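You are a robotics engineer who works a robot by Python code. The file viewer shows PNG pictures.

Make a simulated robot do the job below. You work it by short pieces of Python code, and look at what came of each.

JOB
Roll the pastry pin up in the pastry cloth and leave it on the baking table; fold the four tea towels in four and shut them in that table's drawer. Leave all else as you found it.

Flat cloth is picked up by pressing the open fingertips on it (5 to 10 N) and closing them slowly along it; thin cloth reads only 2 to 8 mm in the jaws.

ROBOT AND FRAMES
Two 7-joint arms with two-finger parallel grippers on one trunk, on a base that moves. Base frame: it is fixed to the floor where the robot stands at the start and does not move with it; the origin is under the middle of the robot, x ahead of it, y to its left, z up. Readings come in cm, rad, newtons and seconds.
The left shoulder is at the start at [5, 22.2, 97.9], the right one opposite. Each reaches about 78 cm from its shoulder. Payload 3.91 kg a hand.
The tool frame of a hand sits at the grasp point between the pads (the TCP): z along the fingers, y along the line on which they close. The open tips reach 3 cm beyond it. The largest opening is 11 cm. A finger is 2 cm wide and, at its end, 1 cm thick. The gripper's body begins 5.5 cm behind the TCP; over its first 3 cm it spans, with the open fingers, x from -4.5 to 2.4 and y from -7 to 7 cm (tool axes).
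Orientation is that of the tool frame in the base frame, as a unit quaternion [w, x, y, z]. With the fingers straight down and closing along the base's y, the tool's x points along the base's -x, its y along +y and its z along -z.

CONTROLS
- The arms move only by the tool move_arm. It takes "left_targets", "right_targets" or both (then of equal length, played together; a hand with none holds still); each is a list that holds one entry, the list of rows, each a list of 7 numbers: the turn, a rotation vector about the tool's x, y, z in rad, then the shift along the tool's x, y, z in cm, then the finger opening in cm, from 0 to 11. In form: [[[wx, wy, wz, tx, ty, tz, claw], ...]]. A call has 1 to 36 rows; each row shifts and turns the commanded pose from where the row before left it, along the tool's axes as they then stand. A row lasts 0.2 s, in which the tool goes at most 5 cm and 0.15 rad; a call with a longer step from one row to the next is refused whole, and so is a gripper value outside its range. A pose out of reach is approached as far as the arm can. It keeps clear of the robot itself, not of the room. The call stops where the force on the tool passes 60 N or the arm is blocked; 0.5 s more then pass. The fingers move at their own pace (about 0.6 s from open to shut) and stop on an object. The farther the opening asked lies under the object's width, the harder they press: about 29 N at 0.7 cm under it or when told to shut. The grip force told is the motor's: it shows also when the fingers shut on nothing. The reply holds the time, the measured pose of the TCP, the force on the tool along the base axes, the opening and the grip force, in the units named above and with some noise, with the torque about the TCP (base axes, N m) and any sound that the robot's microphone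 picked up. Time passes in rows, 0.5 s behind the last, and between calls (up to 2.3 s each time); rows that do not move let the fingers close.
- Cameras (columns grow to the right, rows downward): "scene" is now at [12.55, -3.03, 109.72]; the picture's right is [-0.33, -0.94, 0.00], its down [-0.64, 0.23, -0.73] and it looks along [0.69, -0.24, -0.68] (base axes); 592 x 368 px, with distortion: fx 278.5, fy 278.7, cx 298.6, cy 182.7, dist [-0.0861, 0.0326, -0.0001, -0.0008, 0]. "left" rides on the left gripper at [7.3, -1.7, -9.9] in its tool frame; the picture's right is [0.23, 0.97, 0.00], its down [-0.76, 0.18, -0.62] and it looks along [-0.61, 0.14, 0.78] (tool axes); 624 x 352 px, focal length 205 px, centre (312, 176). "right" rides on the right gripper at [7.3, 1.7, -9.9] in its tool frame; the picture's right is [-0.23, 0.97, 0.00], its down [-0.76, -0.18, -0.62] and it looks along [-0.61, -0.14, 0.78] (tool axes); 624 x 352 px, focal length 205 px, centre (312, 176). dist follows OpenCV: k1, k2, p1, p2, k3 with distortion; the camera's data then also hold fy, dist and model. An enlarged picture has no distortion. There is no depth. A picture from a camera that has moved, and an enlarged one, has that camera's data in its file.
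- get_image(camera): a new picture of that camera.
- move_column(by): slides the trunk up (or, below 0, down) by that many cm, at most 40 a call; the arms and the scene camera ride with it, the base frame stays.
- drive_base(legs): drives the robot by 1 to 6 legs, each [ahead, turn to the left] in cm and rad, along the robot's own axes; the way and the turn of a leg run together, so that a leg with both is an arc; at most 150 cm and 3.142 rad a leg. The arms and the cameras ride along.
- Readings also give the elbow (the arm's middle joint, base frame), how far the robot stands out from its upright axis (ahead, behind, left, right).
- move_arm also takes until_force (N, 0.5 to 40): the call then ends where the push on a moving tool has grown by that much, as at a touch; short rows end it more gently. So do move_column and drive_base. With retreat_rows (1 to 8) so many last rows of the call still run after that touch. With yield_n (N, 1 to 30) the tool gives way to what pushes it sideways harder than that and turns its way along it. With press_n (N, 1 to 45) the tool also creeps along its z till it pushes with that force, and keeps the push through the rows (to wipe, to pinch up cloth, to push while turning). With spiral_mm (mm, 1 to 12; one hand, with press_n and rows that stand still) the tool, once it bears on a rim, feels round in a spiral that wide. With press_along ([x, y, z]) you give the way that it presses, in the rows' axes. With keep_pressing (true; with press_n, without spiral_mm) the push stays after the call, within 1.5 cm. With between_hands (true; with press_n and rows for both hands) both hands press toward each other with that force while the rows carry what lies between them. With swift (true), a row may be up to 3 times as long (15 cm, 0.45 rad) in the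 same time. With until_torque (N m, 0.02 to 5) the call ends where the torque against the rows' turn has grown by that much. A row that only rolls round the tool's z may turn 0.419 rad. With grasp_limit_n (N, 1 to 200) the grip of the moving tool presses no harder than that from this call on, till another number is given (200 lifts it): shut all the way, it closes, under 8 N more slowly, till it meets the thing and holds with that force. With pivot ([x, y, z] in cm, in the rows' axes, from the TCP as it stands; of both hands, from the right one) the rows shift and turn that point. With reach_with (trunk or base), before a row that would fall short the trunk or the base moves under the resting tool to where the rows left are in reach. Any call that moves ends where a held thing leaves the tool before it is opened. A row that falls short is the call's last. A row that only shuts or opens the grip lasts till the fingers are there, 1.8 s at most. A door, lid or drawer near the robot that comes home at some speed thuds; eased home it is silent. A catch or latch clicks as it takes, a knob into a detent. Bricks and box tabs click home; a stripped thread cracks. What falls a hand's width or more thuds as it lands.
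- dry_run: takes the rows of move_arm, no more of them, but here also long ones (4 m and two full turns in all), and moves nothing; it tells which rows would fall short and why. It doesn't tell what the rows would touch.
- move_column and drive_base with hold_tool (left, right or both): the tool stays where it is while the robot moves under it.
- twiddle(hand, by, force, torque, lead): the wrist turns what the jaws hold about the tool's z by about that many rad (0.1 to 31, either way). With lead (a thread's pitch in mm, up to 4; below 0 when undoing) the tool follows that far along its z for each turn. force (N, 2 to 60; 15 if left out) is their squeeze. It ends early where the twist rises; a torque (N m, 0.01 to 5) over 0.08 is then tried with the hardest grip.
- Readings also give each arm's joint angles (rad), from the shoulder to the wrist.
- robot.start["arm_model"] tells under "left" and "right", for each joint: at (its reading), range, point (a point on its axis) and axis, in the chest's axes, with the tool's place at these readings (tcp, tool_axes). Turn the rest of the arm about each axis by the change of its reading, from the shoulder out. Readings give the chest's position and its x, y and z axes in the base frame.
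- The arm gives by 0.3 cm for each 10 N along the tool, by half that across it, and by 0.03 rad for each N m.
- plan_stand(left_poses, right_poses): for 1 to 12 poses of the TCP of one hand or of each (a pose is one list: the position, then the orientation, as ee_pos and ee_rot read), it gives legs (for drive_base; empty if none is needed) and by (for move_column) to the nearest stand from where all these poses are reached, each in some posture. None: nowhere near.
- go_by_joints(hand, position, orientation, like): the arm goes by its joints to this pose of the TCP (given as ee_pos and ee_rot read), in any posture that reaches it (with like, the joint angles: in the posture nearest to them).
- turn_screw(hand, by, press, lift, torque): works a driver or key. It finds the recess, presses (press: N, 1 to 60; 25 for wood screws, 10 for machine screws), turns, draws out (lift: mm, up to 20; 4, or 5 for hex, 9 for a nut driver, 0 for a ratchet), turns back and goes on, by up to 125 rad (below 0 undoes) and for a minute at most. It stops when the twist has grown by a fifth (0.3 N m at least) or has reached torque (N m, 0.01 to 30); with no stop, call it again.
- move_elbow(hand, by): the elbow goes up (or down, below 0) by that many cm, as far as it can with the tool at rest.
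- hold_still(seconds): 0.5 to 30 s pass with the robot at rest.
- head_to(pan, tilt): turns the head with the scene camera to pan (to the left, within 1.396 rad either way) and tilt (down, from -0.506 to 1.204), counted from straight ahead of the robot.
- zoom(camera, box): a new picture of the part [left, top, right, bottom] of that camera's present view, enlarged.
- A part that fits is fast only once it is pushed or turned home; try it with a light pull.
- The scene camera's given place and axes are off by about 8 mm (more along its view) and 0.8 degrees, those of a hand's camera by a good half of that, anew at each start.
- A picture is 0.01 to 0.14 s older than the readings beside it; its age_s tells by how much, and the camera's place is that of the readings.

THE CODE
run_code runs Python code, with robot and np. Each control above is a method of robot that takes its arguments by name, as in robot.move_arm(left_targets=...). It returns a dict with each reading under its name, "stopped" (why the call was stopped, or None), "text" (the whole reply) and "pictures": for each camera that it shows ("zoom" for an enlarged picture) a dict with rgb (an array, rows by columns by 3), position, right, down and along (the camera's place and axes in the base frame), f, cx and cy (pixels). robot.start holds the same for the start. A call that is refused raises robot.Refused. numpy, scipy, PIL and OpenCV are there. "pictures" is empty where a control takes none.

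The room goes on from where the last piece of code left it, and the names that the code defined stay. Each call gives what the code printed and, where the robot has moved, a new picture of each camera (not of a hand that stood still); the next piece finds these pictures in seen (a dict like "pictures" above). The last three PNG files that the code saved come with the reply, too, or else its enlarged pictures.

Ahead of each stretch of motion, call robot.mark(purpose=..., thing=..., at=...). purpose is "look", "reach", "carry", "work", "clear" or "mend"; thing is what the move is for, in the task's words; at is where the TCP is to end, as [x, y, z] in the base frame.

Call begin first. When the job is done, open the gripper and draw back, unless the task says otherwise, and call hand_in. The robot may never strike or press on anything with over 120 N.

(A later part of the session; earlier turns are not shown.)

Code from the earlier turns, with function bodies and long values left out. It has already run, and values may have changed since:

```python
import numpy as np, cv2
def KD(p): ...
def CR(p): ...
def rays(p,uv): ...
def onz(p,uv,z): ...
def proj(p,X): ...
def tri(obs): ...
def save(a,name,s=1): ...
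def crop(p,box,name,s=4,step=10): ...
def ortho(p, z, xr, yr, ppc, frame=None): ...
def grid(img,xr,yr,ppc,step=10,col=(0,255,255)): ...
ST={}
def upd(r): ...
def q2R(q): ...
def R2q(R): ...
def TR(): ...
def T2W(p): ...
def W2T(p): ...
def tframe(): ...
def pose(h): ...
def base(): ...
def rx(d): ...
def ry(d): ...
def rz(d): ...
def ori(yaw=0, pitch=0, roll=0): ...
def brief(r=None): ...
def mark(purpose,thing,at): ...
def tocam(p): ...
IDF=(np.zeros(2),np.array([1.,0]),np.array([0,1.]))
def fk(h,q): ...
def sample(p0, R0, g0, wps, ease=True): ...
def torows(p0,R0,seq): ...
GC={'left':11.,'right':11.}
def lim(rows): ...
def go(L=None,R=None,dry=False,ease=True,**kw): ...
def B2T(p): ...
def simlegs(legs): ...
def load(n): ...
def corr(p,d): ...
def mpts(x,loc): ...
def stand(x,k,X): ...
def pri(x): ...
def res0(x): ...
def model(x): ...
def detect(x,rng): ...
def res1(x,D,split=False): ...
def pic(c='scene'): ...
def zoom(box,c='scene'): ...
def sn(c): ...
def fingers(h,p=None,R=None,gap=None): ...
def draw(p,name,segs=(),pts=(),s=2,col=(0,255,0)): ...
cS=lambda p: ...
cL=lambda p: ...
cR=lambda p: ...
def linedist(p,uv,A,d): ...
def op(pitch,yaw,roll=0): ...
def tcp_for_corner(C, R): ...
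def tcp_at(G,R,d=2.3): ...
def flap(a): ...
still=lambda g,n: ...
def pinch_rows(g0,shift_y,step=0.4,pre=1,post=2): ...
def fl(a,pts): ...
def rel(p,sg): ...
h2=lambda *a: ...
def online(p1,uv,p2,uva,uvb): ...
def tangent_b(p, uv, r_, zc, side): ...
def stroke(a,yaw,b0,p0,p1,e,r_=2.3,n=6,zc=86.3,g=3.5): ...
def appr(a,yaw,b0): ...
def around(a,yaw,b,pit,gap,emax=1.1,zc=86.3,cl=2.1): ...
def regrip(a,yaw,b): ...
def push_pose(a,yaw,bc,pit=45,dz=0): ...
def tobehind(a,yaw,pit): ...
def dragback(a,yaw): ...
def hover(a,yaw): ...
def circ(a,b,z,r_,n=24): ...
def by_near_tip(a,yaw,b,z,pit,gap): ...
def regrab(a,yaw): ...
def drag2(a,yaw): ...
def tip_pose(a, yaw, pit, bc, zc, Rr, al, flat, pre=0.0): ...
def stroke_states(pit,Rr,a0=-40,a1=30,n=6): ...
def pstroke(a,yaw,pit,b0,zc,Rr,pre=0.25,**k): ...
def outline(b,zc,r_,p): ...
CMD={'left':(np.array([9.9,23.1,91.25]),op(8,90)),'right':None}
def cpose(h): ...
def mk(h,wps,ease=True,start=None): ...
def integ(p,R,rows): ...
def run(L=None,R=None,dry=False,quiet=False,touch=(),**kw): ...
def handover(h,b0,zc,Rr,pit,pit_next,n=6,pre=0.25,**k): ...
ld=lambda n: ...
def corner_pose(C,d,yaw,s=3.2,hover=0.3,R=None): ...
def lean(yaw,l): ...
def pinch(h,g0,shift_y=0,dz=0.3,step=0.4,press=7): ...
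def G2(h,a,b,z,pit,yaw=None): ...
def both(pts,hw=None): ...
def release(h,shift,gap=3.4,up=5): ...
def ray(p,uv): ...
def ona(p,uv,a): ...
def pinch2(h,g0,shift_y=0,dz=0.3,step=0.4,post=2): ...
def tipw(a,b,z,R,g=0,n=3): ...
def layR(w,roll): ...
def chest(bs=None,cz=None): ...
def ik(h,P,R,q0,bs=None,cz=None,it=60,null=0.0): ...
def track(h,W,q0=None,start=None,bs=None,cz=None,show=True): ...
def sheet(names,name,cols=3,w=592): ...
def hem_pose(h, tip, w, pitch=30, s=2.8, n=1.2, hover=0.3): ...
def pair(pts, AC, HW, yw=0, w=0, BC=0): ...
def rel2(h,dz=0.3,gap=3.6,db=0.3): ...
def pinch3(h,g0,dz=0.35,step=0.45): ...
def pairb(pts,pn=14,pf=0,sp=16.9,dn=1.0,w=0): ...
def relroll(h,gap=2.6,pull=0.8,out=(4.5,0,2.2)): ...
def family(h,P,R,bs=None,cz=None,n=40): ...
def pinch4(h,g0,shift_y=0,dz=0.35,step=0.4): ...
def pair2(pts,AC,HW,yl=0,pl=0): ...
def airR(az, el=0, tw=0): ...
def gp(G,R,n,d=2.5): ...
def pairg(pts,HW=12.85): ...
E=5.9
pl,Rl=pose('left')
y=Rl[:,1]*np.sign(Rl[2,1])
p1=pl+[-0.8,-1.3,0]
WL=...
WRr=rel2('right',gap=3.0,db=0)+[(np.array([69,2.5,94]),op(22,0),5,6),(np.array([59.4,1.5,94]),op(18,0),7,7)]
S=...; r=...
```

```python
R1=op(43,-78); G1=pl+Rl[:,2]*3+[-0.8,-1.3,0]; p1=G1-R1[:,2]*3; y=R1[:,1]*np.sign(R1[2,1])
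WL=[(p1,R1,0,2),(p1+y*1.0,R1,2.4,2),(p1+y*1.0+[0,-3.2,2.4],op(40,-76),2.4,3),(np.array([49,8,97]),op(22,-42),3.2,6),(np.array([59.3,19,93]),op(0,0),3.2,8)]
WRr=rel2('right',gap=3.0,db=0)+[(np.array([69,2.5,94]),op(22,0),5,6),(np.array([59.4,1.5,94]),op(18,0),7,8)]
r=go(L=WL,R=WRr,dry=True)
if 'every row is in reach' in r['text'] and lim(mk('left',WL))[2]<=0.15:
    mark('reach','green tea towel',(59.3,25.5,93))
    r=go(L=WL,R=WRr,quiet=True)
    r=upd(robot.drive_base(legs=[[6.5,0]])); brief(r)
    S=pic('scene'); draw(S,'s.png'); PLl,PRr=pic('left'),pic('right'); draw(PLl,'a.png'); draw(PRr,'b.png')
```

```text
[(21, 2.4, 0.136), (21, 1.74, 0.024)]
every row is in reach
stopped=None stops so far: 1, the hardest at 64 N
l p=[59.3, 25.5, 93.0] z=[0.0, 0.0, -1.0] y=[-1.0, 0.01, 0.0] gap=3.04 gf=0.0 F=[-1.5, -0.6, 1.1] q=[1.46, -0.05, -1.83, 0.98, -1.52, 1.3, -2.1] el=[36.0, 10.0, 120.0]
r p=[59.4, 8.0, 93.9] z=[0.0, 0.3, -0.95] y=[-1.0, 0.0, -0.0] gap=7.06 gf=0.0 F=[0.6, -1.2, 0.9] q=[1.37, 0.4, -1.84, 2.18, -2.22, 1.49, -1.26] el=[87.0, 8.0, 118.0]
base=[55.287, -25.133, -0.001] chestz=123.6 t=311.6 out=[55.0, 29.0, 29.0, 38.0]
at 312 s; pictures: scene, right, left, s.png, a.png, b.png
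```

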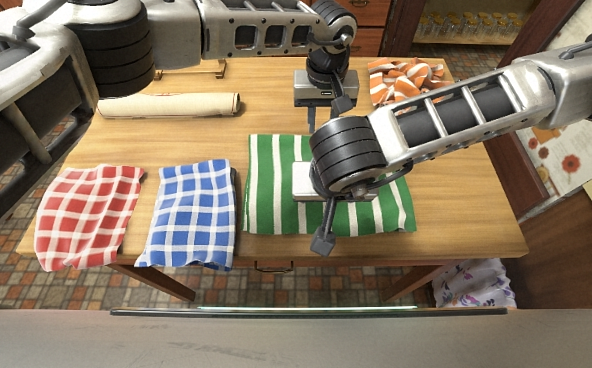

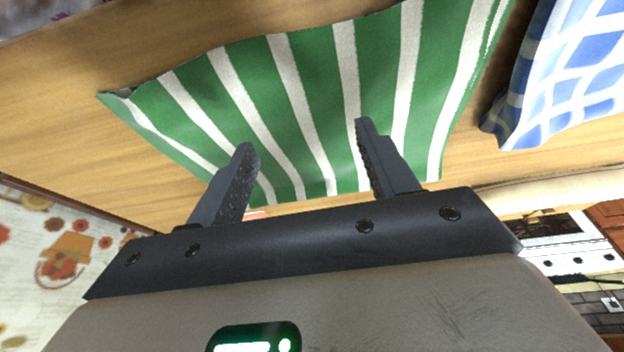

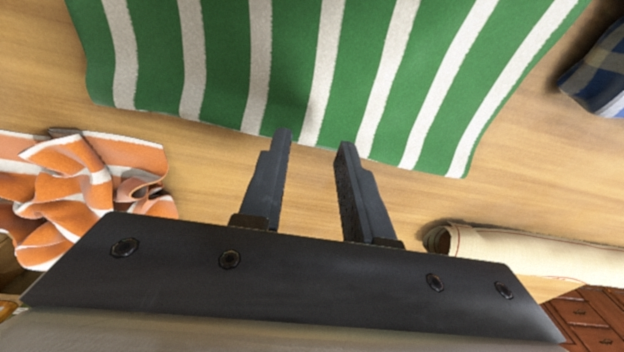

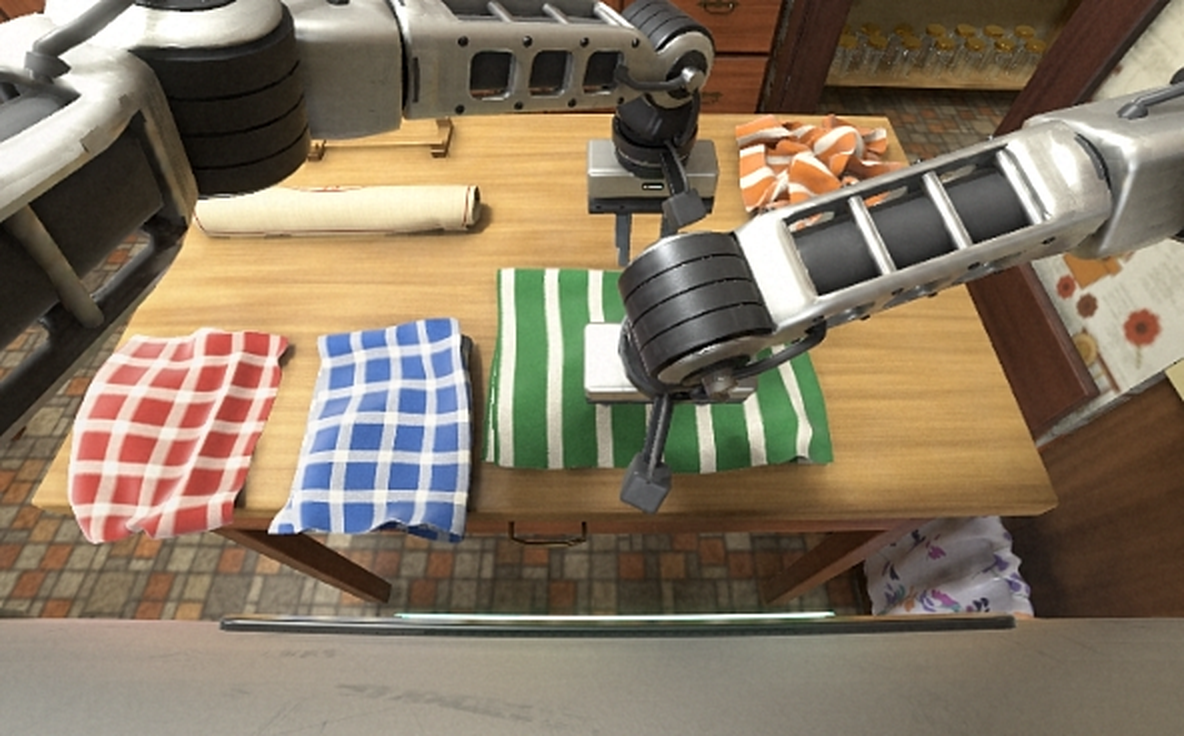

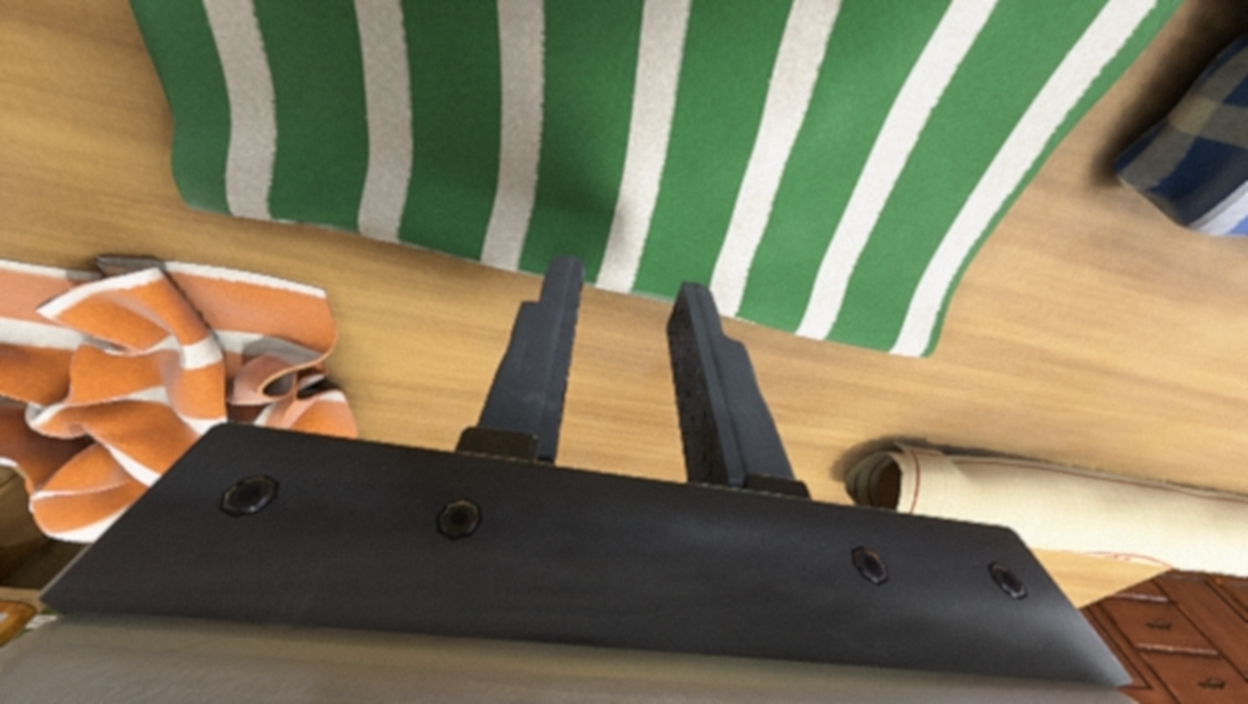

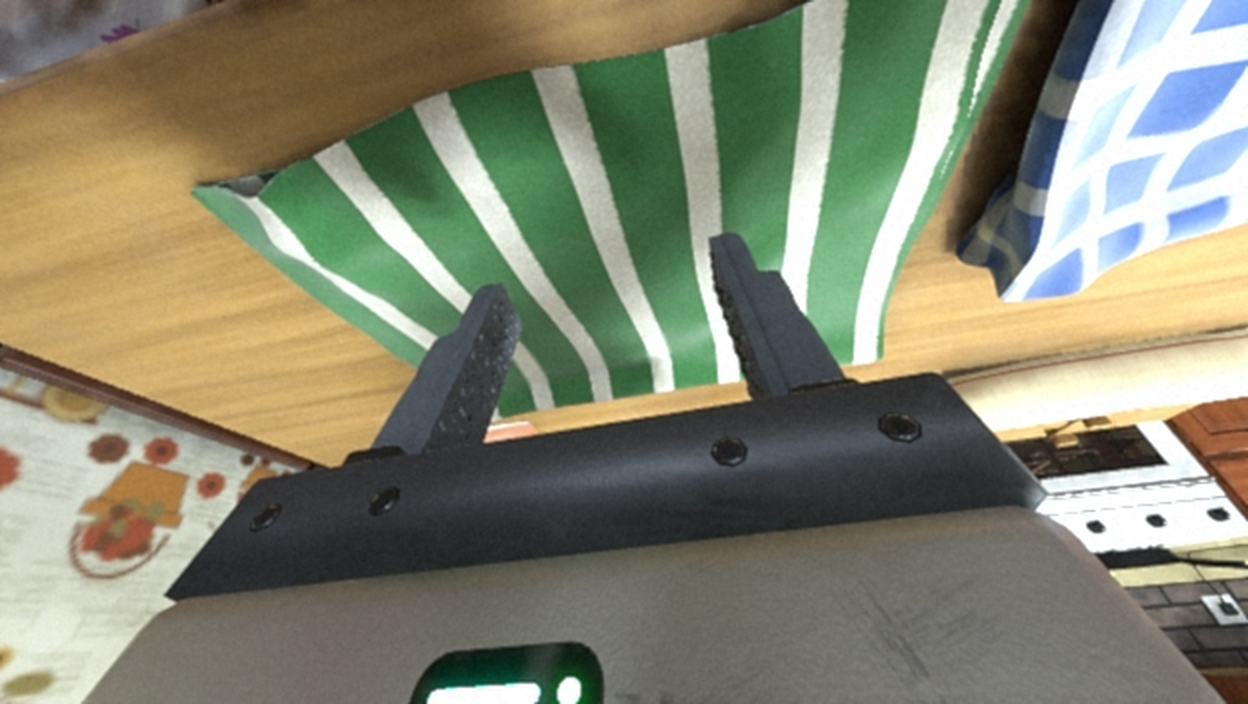

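```python
print('near',[np.round(onz(PRr,h2(*u),84.3),1) for u in((193,188),(552,68),(575,135))],onz(S,h2(485,462),84.3))
print(tri([(PLl,h2(930,357)),(S,h2(497,268))]))
print('far',[np.round(onz(PLl,h2(*u),85.5),1) for u in((182,200),(930,357),(616,291),(638,200))])
```

```text
near [array([76.1,  4.8, 84.3]), array([59.9,  4.4, 84.3]), array([59.8,  6.8, 84.3])] [43.73828356  5.38263125 84.3       ]
(array([43.01374888, 28.11511519, 85.84822003]), [0.08, 0.08])
far [array([76.5, 27.7, 85.5]), array([42.7, 28.2, 85.5]), array([59.2, 28. , 85.5]), array([59.2, 23.8, 85.5])]
at 312 s; pictures: none, as the robot has not moved
```

```python
RF=rz(1.5)@op(0,0); pF=np.array([59.65,25.8,87.5])
mark('reach','green tea towel',pF)
r=go(L=[(pF,RF,3.4,4)],quiet=True)
mark('work','green tea towel',pF)
rl,_=pinch3('left',3.4,step=0.4)
r=run(L=rl,press_n=8)
g=ST['left_finger_gap']
if g>0.15:
    RN=rz(1)@op(18,0)
    WL=[(np.array([59.7,25.5,91]),RF,0,3),(np.array([59.8,24.0,97.5]),RF,0,4)]
    WRr=[(None,None,7,3),(tcp_for_corner((60.2,8.5,87.5),RN),RN,7,4)]
    r=go(L=WL,R=WRr)
    PRr=pic('right'); draw(PRr,'b.png'); Zc=zoom([230,110,430,250]); draw(Zc,'c.png')
```

```text
stopped=None left joints allow a turn about the tool's z of: [0.698, -5.061] | stops so far: 1, the hardest at 64 N
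l p=[59.7, 25.8, 87.2] z=[0.0, 0.01, -1.0] y=[-1.0, -0.03, -0.0] gap=0.00 gf=13.7 F=[-2.0, -0.9, 8.3] q=[1.33, -0.13, -1.87, 0.8, -1.56, 1.21, -2.15] el=[39.0, 9.0, 116.0]
r p=[59.3, 7.9, 93.9] z=[0.0, 0.31, -0.95] y=[-1.0, 0.0, -0.0] gap=7.06 gf=0.0 F=[0.7, -1.1, 1.0] q=[1.37, 0.4, -1.84, 2.18, -2.22, 1.49, -1.26] el=[87.0, 8.0, 118.0]
base=[55.295, -25.098, -0.001] chestz=123.6 t=320.2 out=[55.0, 29.0, 29.0, 38.0]
at 320 s; pictures: scene, left
```

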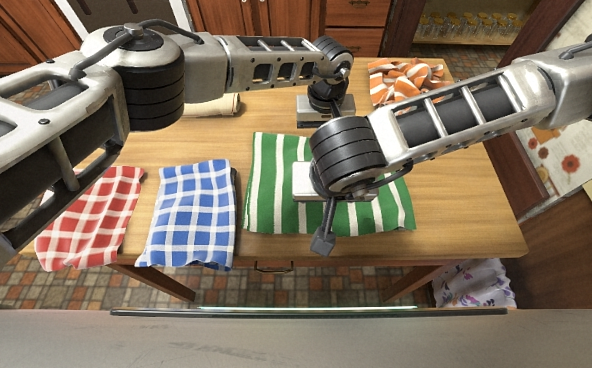

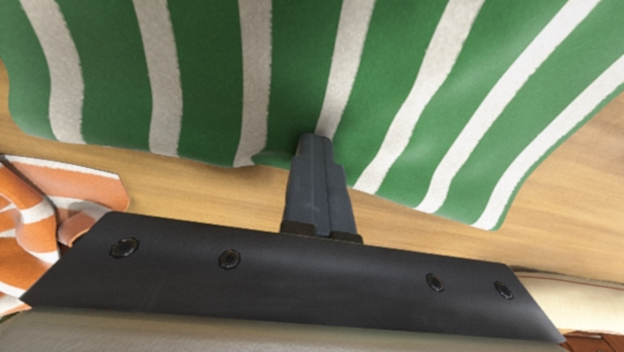

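```python
pl,Rl=pose('left')
mark('mend','green tea towel',(59.9,25.2,89))
r=go(L=[(pl+[0,0,1.6],Rl,0,2),(np.array([59.9,25.2,89.2]),RF,6.2,3)])
PLl=pic('left'); draw(PLl,'a.png')
```

```text
stopped=None left joints allow a turn about the tool's z of: [0.873, -5.061] | stops so far: 1, the hardest at 64 N
l p=[59.9, 25.2, 88.9] z=[0.0, -0.01, -1.0] y=[-1.0, -0.03, -0.0] gap=6.16 gf=0.1 F=[-2.9, -0.2, -0.1] q=[1.37, -0.1, -1.86, 0.88, -1.55, 1.24, -2.1] el=[38.0, 9.0, 117.0]
r p=[59.3, 8.0, 93.9] z=[0.0, 0.31, -0.95] y=[-1.0, 0.0, -0.0] gap=7.06 gf=0.1 F=[0.7, -1.5, 1.1] q=[1.37, 0.4, -1.84, 2.18, -2.22, 1.49, -1.26] el=[87.0, 8.0, 118.0]
base=[55.295, -25.098, -0.001] chestz=123.6 t=321.6 out=[55.0, 29.0, 29.0, 38.0]
at 322 s; pictures: scene, left, a.png
```

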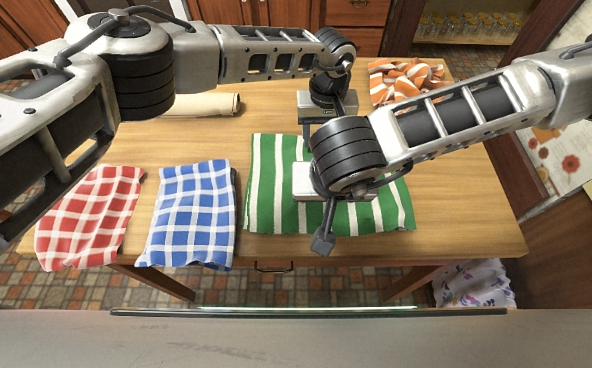

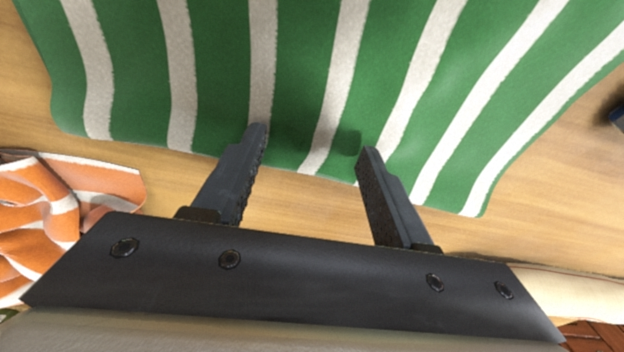

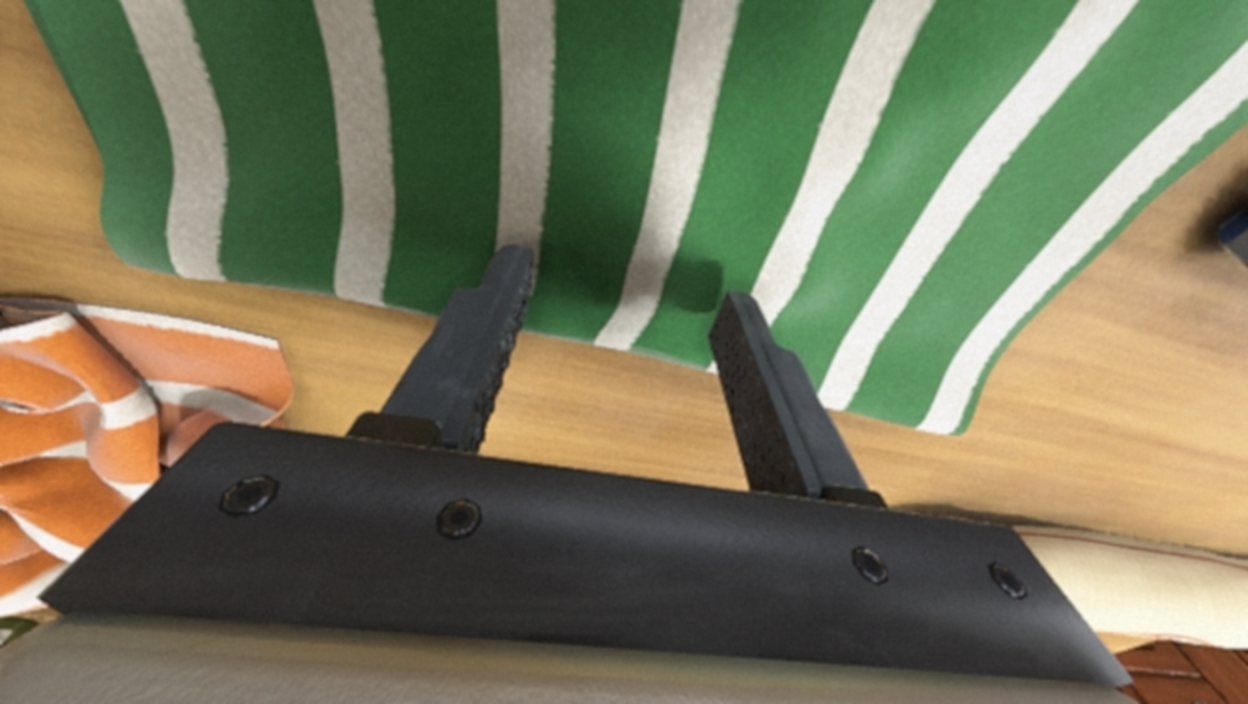

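```python
print('far',[np.round(onz(PLl,h2(*u),85.3),1) for u in((110,250),(963,434),(612,349),(650,268))])
pF=np.array([60.1,25.2,87.5])
mark('work','green tea towel',pF)
r=go(L=[(pF,RF,6.2,2)],quiet=True)
rl,_=pinch3('left',6.2,step=0.4)
r=run(L=rl,press_n=9)
draw(pic('left'),'a.png')
```

```text
far [array([76.2, 28. , 85.3]), array([43. , 28.7, 85.3]), array([59.7, 27.9, 85.3]), array([59.3, 24.3, 85.3])]
stopped=None left joints allow a turn about the tool's z of: [0.873, -5.061] | stops so far: 1, the hardest at 64 N
l p=[60.1, 25.2, 87.2] z=[-0.0, 0.0, -1.0] y=[-1.0, -0.02, 0.0] gap=1.21 gf=28.9 F=[-3.0, -1.1, 10.1] q=[1.33, -0.13, -1.87, 0.82, -1.57, 1.22, -2.13] el=[39.0, 9.0, 116.0]
r p=[59.3, 7.9, 93.9] z=[0.0, 0.31, -0.95] y=[-1.0, 0.0, -0.0] gap=7.06 gf=0.0 F=[1.3, -1.2, 0.9] q=[1.37, 0.4, -1.84, 2.18, -2.22, 1.49, -1.26] el=[87.0, 8.0, 118.0]
base=[55.285, -25.102, -0.001] chestz=123.6 t=328.9 out=[55.0, 29.0, 29.0, 38.0]
at 329 s; pictures: scene, left, a.png
```

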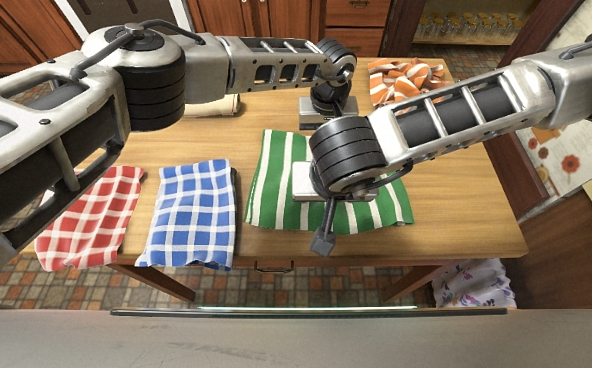

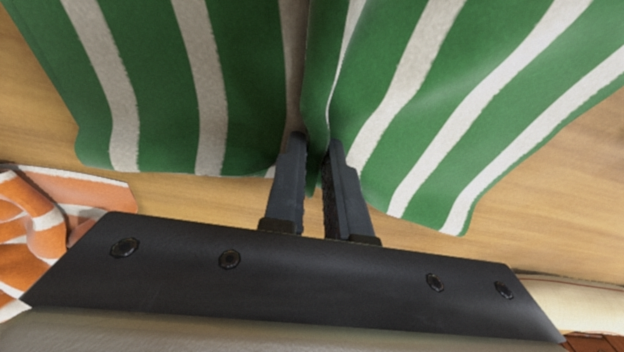

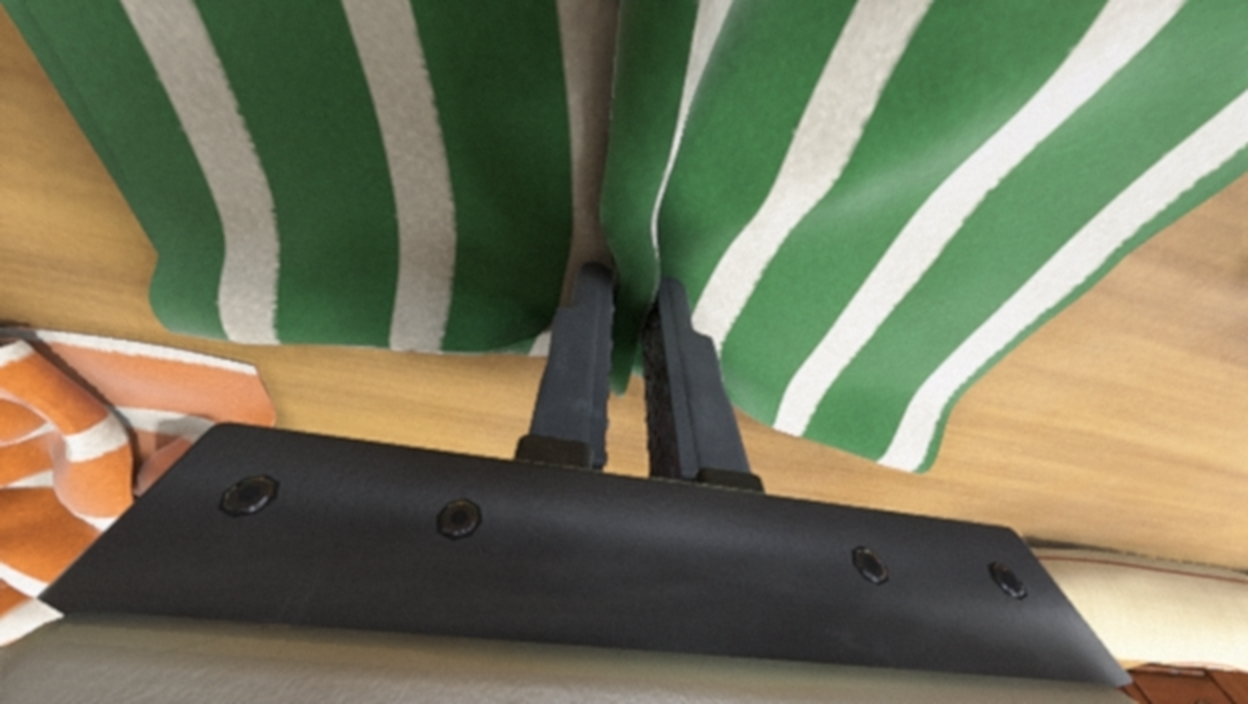

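```python
RN=rz(1)@op(18,0)
WL=[(np.array([60.1,25.0,90]),RF,0,2),(np.array([60.1,24.3,94.5]),RF,0,3)]
WRr=[(None,None,7,2),(tcp_for_corner((60.2,8.3,88),RN),RN,7,3)]
mark('work','green tea towel',WL[-1][0])
r=go(L=WL,R=WRr)
PRr=pic('right'); draw(PRr,'b.png'); Zc=zoom([230,110,430,250]); draw(Zc,'c.png')
```

```text
stopped=None left joints allow a turn about the tool's z of: [0.873, -5.061] | right joints allow a turn about the tool's z of: [5.061, -2.269] | stops so far: 1, the hardest at 64 N
l p=[60.1, 24.3, 94.1] z=[0.0, 0.0, -1.0] y=[-1.0, -0.02, 0.0] gap=1.19 gf=28.0 F=[-1.3, -1.0, -1.5] q=[1.48, -0.04, -1.82, 1.05, -1.53, 1.32, -2.02] el=[36.0, 10.0, 120.0]
r p=[60.2, 8.4, 91.1] z=[-0.0, 0.31, -0.95] y=[-1.0, -0.02, -0.0] gap=7.06 gf=0.0 F=[0.5, -2.2, 0.9] q=[1.33, 0.42, -1.9, 2.15, -2.3, 1.43, -1.3] el=[88.0, 7.0, 116.0]
base=[55.295, -25.098, -0.001] chestz=123.6 t=330.4 out=[54.0, 29.0, 29.0, 39.0]
at 330 s; pictures: scene, right, left, b.png, c.png
```

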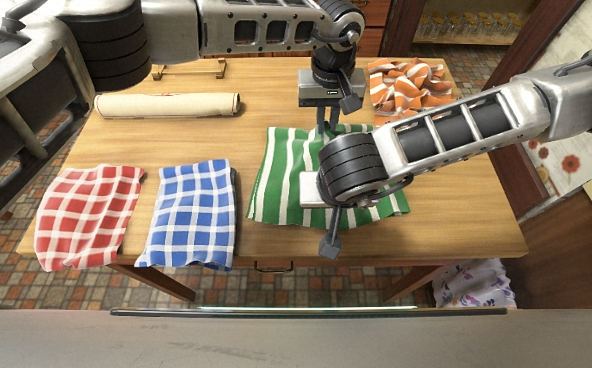

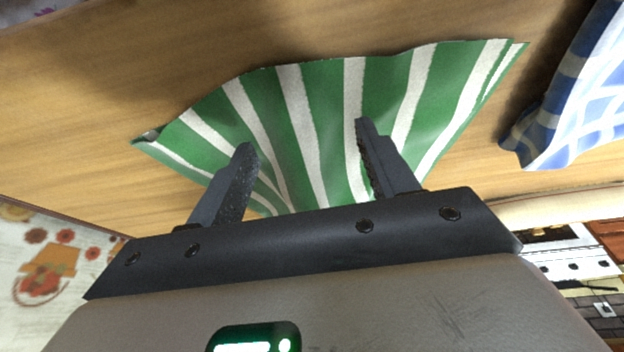

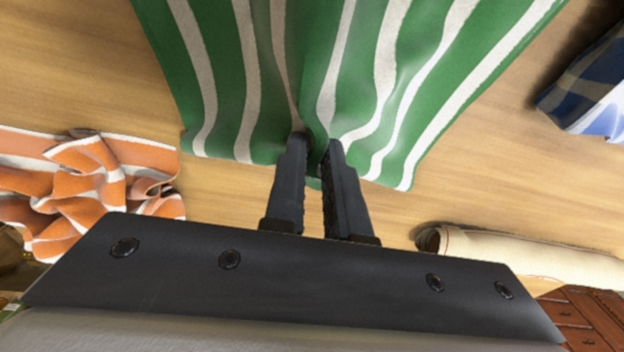

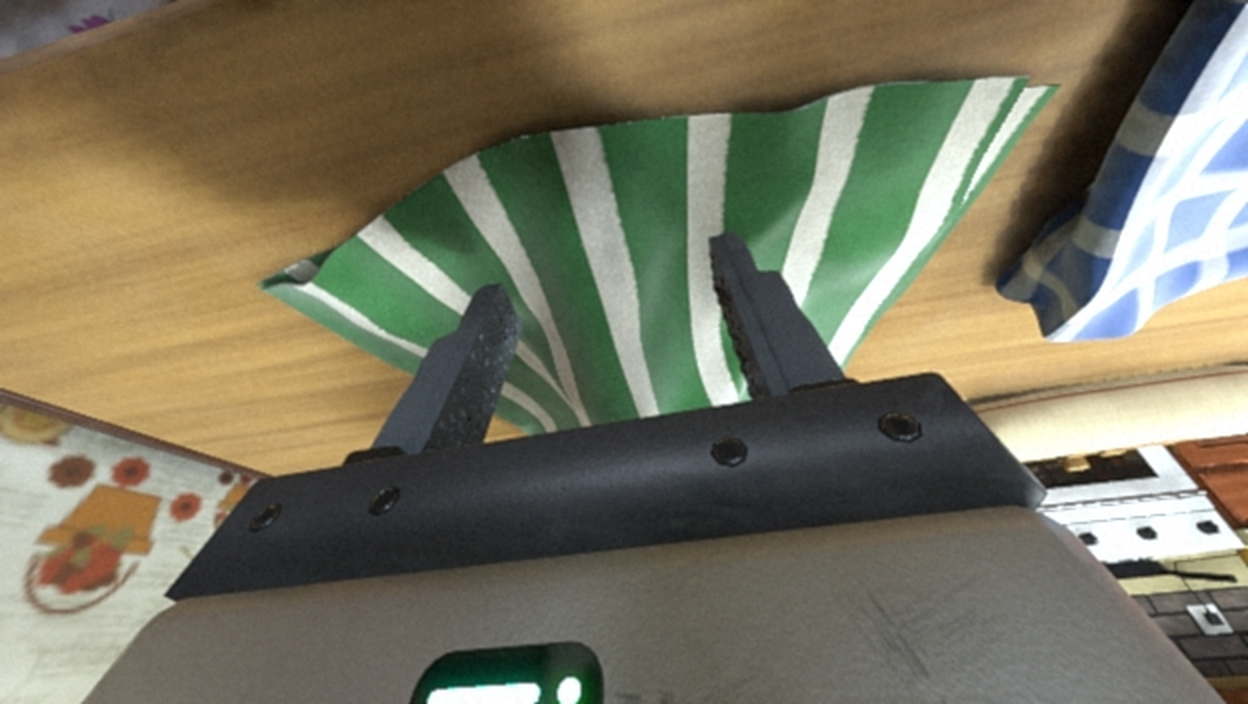

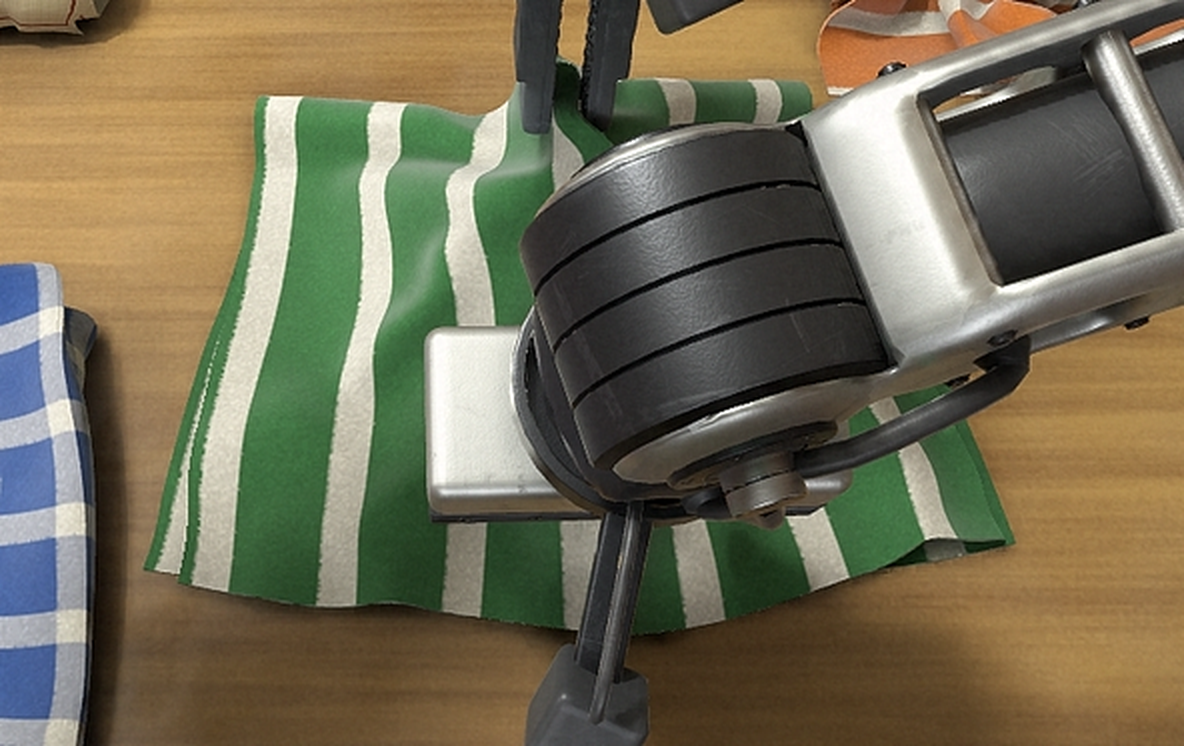

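```python
print([np.round(onz(PRr,h2(*u),84.4),1) for u in((262,287),(1058,86),(577,130),(710,114))])
pN=tcp_for_corner((60.1,8.9,84.5),RN)
mark('work','green tea towel',pN)
r=go(R=[(pN,RN,7,3)],quiet=True)
rr,dn=pinch3('right',7,step=0.4)
r=run(R=rr,press_n=9,press_along=dn)
draw(pic('right'),'b.png'); draw(zoom([230,110,430,250]),'c.png')
```

```text
[array([75.9,  9. , 84.4]), array([44.4,  8.1, 84.4]), array([60.2,  5.7, 84.4]), array([55.8,  6.2, 84.4])]
stopped=None right joints allow a turn about the tool's z of: [4.887, -2.269] | stops so far: 1, the hardest at 64 N
l p=[60.1, 24.2, 94.1] z=[0.0, 0.0, -1.0] y=[-1.0, -0.02, 0.0] gap=1.19 gf=28.4 F=[-1.4, -0.9, -0.7] q=[1.48, -0.04, -1.82, 1.05, -1.53, 1.31, -2.02] el=[36.0, 10.0, 120.0]
r p=[60.0, 9.0, 87.4] z=[-0.0, 0.31, -0.95] y=[-1.0, -0.01, 0.0] gap=0.40 gf=28.9 F=[2.7, -2.0, 8.6] q=[1.26, 0.4, -1.95, 2.05, -2.39, 1.36, -1.3] el=[87.0, 7.0, 114.0]
base=[55.295, -25.098, -0.001] chestz=123.6 t=336.9 out=[53.0, 29.0, 29.0, 38.0]
at 337 s; pictures: scene, right, b.png, c.png
```

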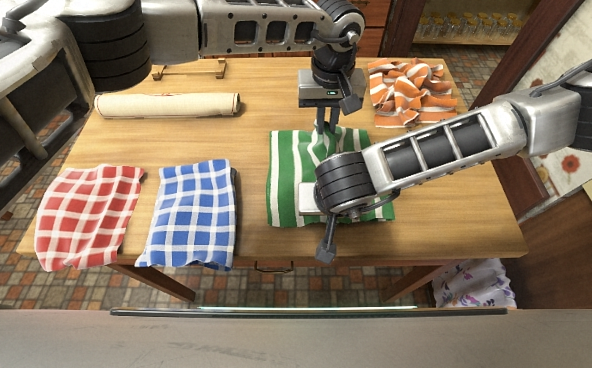

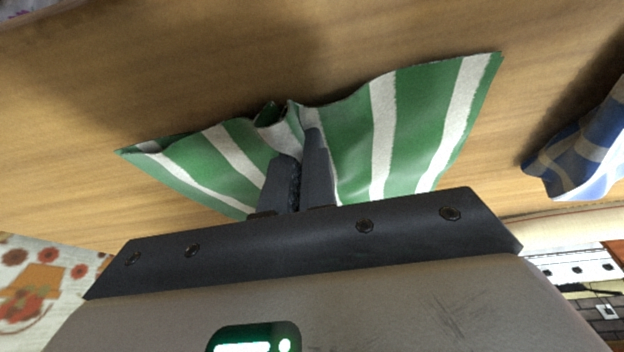

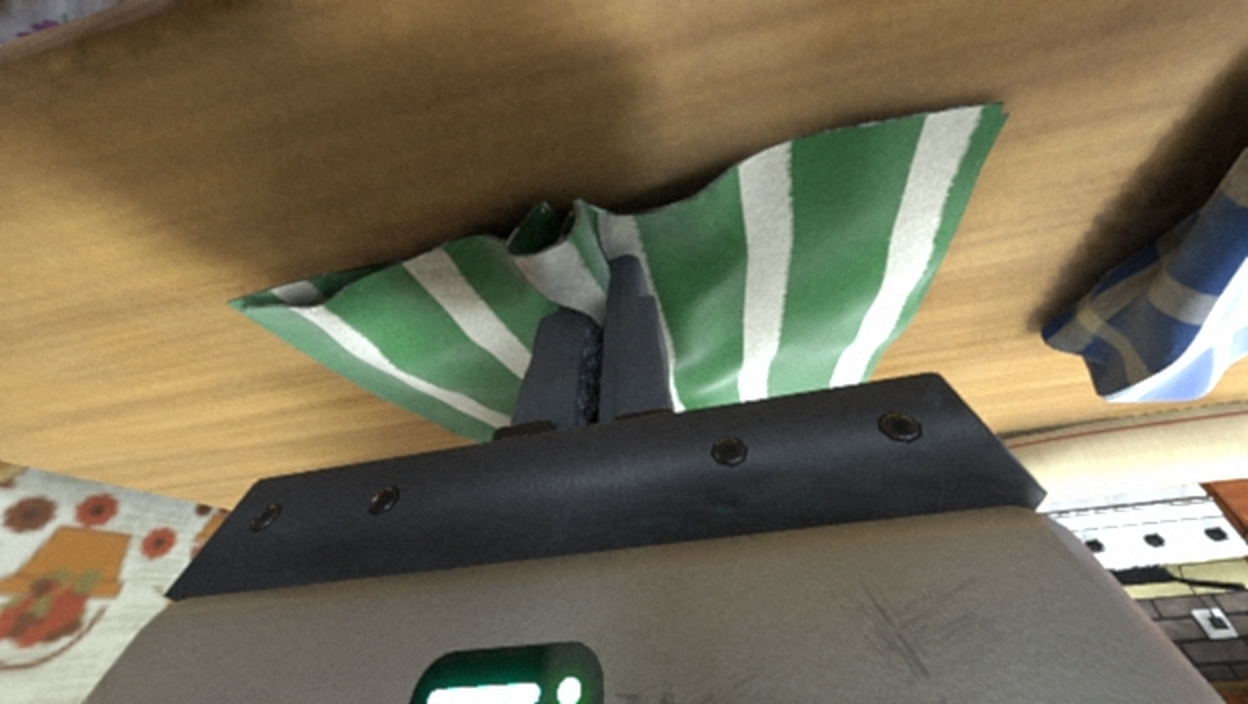

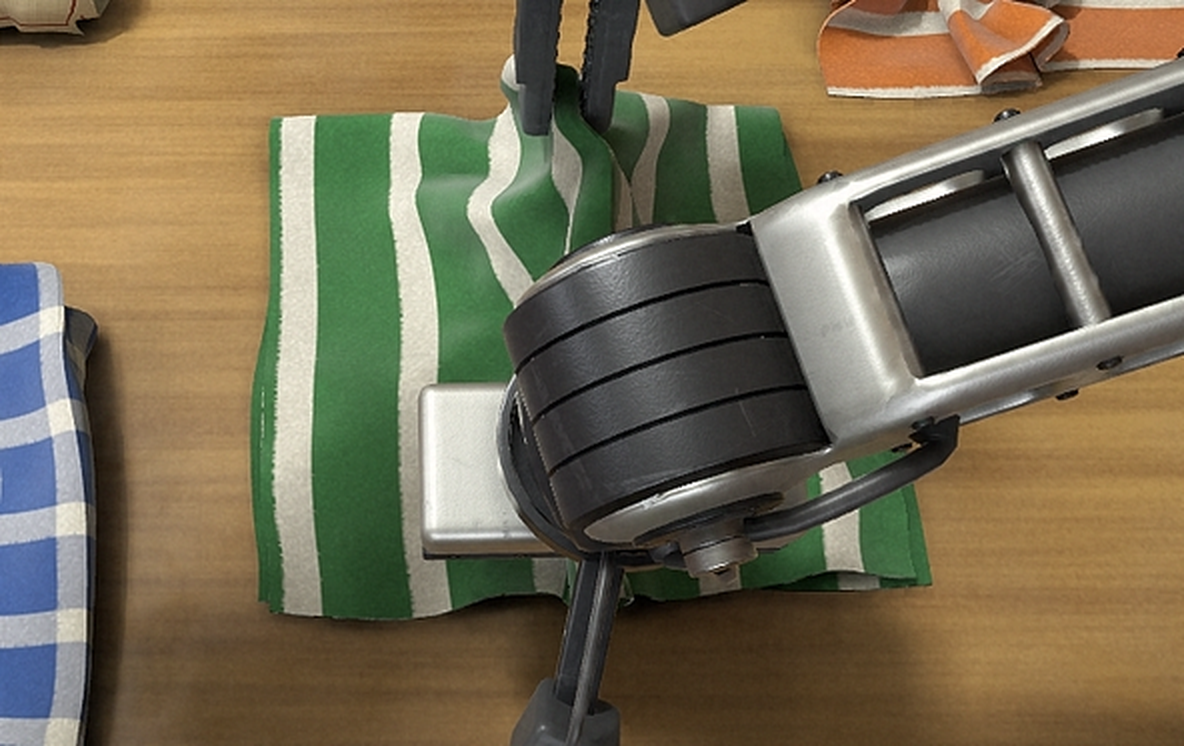

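```python
import inspect
S=pic('scene'); 
save(grid(ortho(S,85,(-10,105),(-15,65),8,IDF),(-10,105),(-15,65),8,5),'o1.png')
draw(S,'s1.png',[],[])
print(pose('left'),pose('right'),base())
```

```text
(array([60.05954058, 24.20604232, 94.09      ]), array([[ 0.02380014, -0.99971674,  0.        ],
       [-0.99971674, -0.02380014,  0.        ],
       [ 0.        ,  0.        , -1.        ]])) (array([59.98011973,  8.97543523, 87.39      ]), array([[ 1.40836287e-02, -9.99889425e-01, -4.77388426e-03],
       [-9.49018224e-01, -1.48704188e-02,  3.14870260e-01],
       [-3.14906432e-01,  9.59873297e-05, -9.49122716e-01]])) [ 5.52947021e+01 -2.50981757e+01 -7.96326795e-04]
at 337 s; pictures: o1.png, s1.png
```

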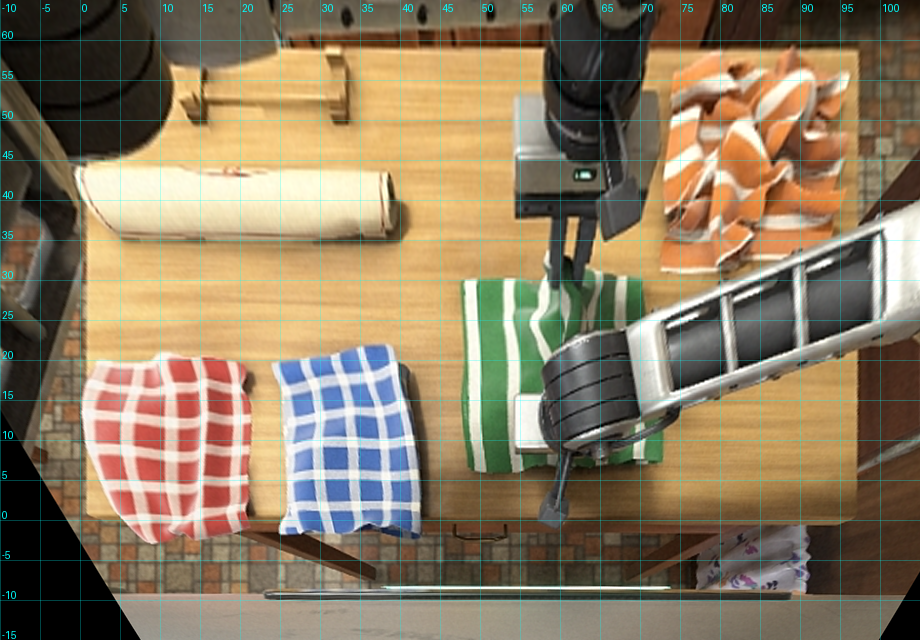

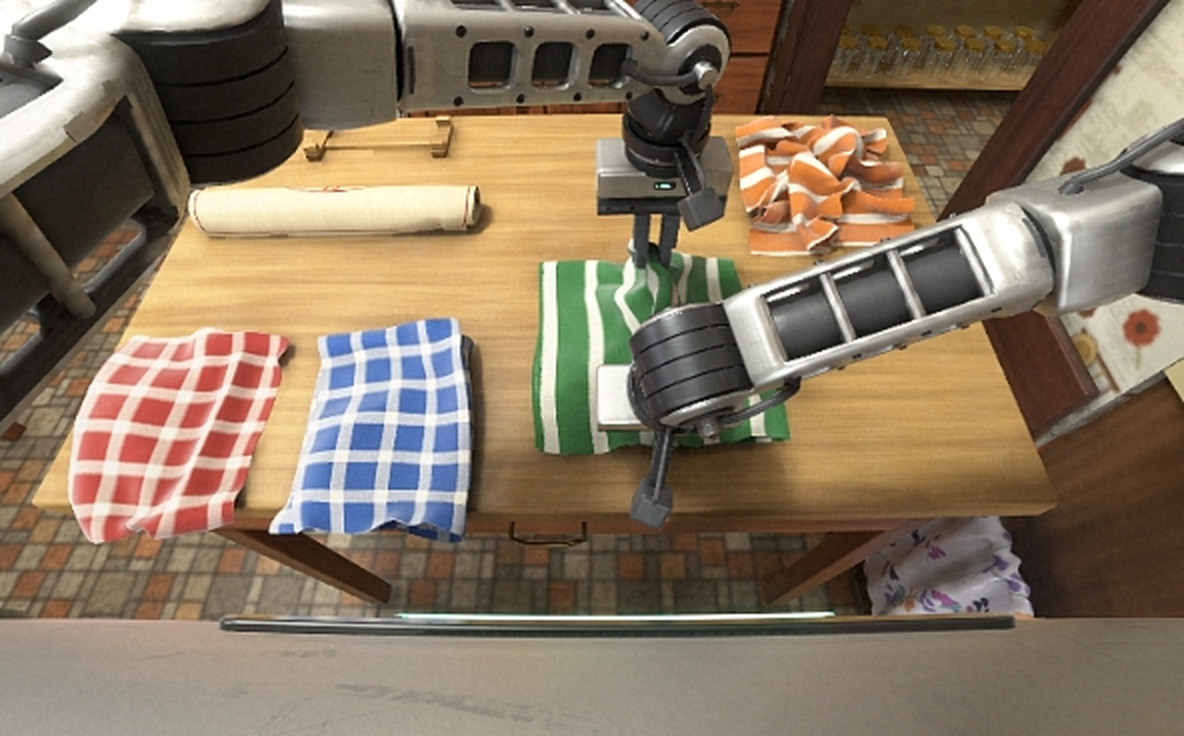

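```python
LAY=[(59,7.5,96,3,5),(53,5,105,15,5),(37,2.4,107,35,5),(25,1.6,105.5,46,4)]
F,N=pairb(LAY,pn=11,sp=16,dn=0.3)
print(GC,CMD)
go(F,N,dry=True)
track('left',F); track('right',N)
```

```text
{'left': 0.0, 'right': 0.0} {'left': None, 'right': None}
[(19, 3.51, 0.077), (19, 3.53, 0.077)]
every row is in reach
5 [ 1.58 -0.01 -1.79  1.14 -1.49  1.42 -2.  ] 0.0 0.0 [ 35.  10. 123.]
10 [ 1.78  0.09 -1.78  1.34 -1.41  1.69 -1.92] 0.0 0.0 [ 32.   9. 129.]
15 [ 1.91  0.37 -1.95  1.7  -1.48  1.87 -1.92] 0.0 0.0 [ 24.   7. 132.]
19 [ 1.94  0.6  -2.14  1.85 -1.69  1.9  -2.  ] 0.0 0.0 [ 18.   4. 132.]
5 [ 1.45  0.44 -1.71  2.22 -1.97  1.48 -1.33] 0.0 0.0 [ 89.   8. 120.]
10 [ 1.55  0.36 -1.47  2.28 -1.8   1.47 -1.2 ] 0.0 0.0 [ 86.   9. 123.]
15 [ 1.46 -0.   -1.47  2.06 -2.09  1.27 -0.99] 0.0 0.0 [ 75.  10. 121.]
19 [ 1.35 -0.28 -1.55  1.72 -2.33  1.07 -0.95] 0.0 0.0 [ 67.   7. 117.]
at 337 s; pictures: scene
```

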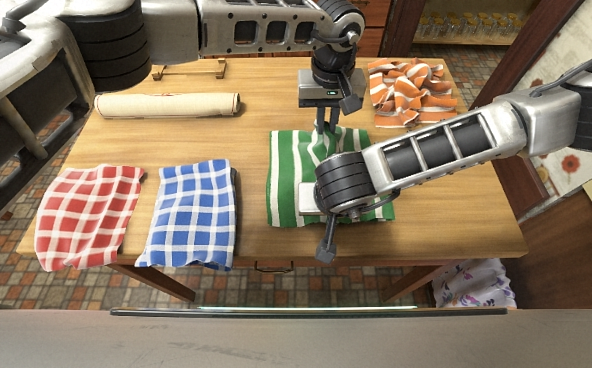

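```python
mark('work','green tea towel',F[-1][0])
r=go(F,N)
S=pic('scene'); draw(S,'s1.png',[],[])
```

```text
stopped=None left joints allow a turn about the tool's z of: [0.873, -4.887] | right joints allow a turn about the tool's z of: [1.571, -2.094] | stops so far: 1, the hardest at 64 N
l p=[27.2, 17.6, 107.7] z=[-0.72, -0.0, -0.69] y=[-0.69, 0.0, 0.72] gap=1.19 gf=28.6 F=[1.7, -0.1, 2.1] q=[2.05, 0.52, -2.28, 1.86, -1.6, 1.79, -1.98] el=[19.0, 5.0, 135.0]
r p=[27.0, 1.0, 106.9] z=[-0.7, 0.19, -0.69] y=[-0.7, 0.0, 0.72] gap=0.40 gf=28.6 F=[0.3, -2.2, -0.6] q=[1.34, -0.28, -1.56, 1.74, -2.34, 1.07, -0.94] el=[67.0, 8.0, 117.0]
base=[55.295, -25.098, -0.001] chestz=123.6 t=341.2 out=[47.0, 29.0, 43.0, 29.0]
at 341 s; pictures: scene, right, left, s1.png
```

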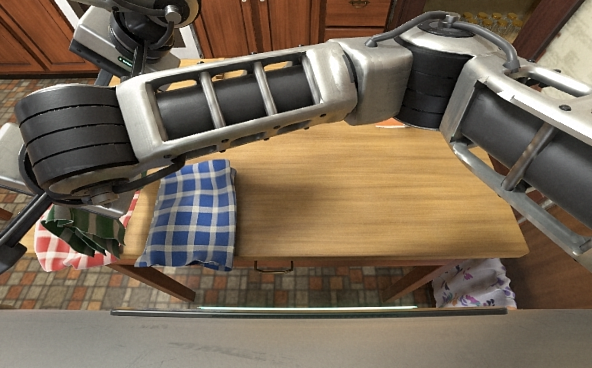

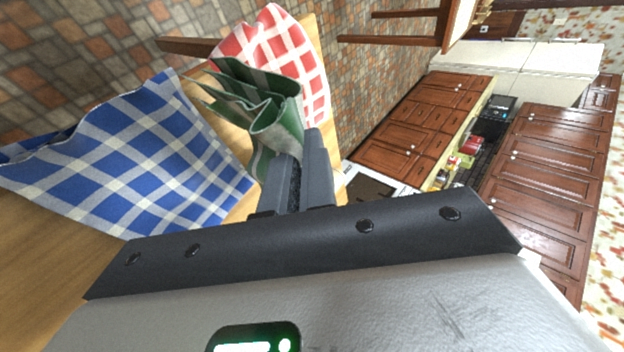

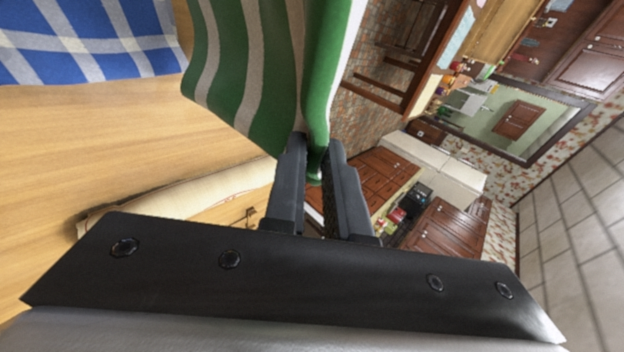

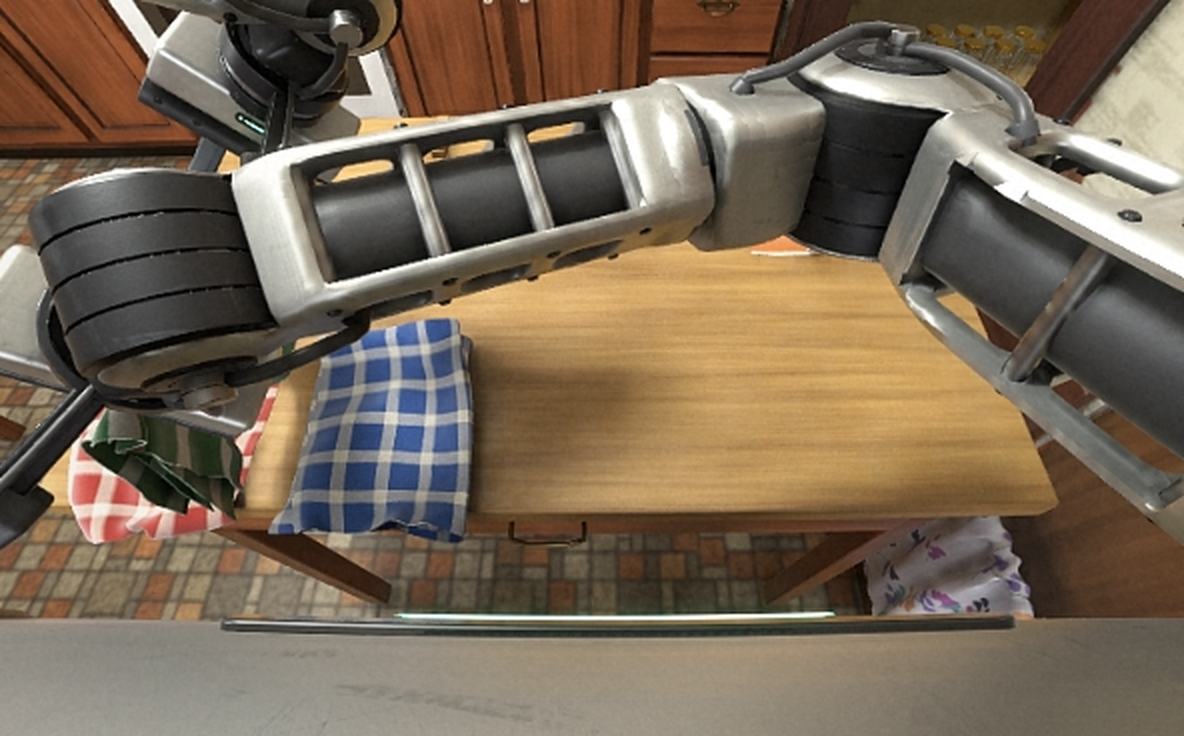

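```python
Z1=zoom((20,180,160,280)); Z2=zoom((180,40,340,190),'right'); Z3=zoom((160,0,400,200),'left')
from PIL import Image
for n,z in(('z1',Z1),('z2',Z2),('z3',Z3)): Image.fromarray(z['rgb'].astype(np.uint8)).save(n+'.png'); print(z['rgb'].shape)
```

```text
(373, 592, 3)
(352, 624, 3)
(352, 624, 3)
at 343 s; pictures: z1.png, z2.png, z3.png
```

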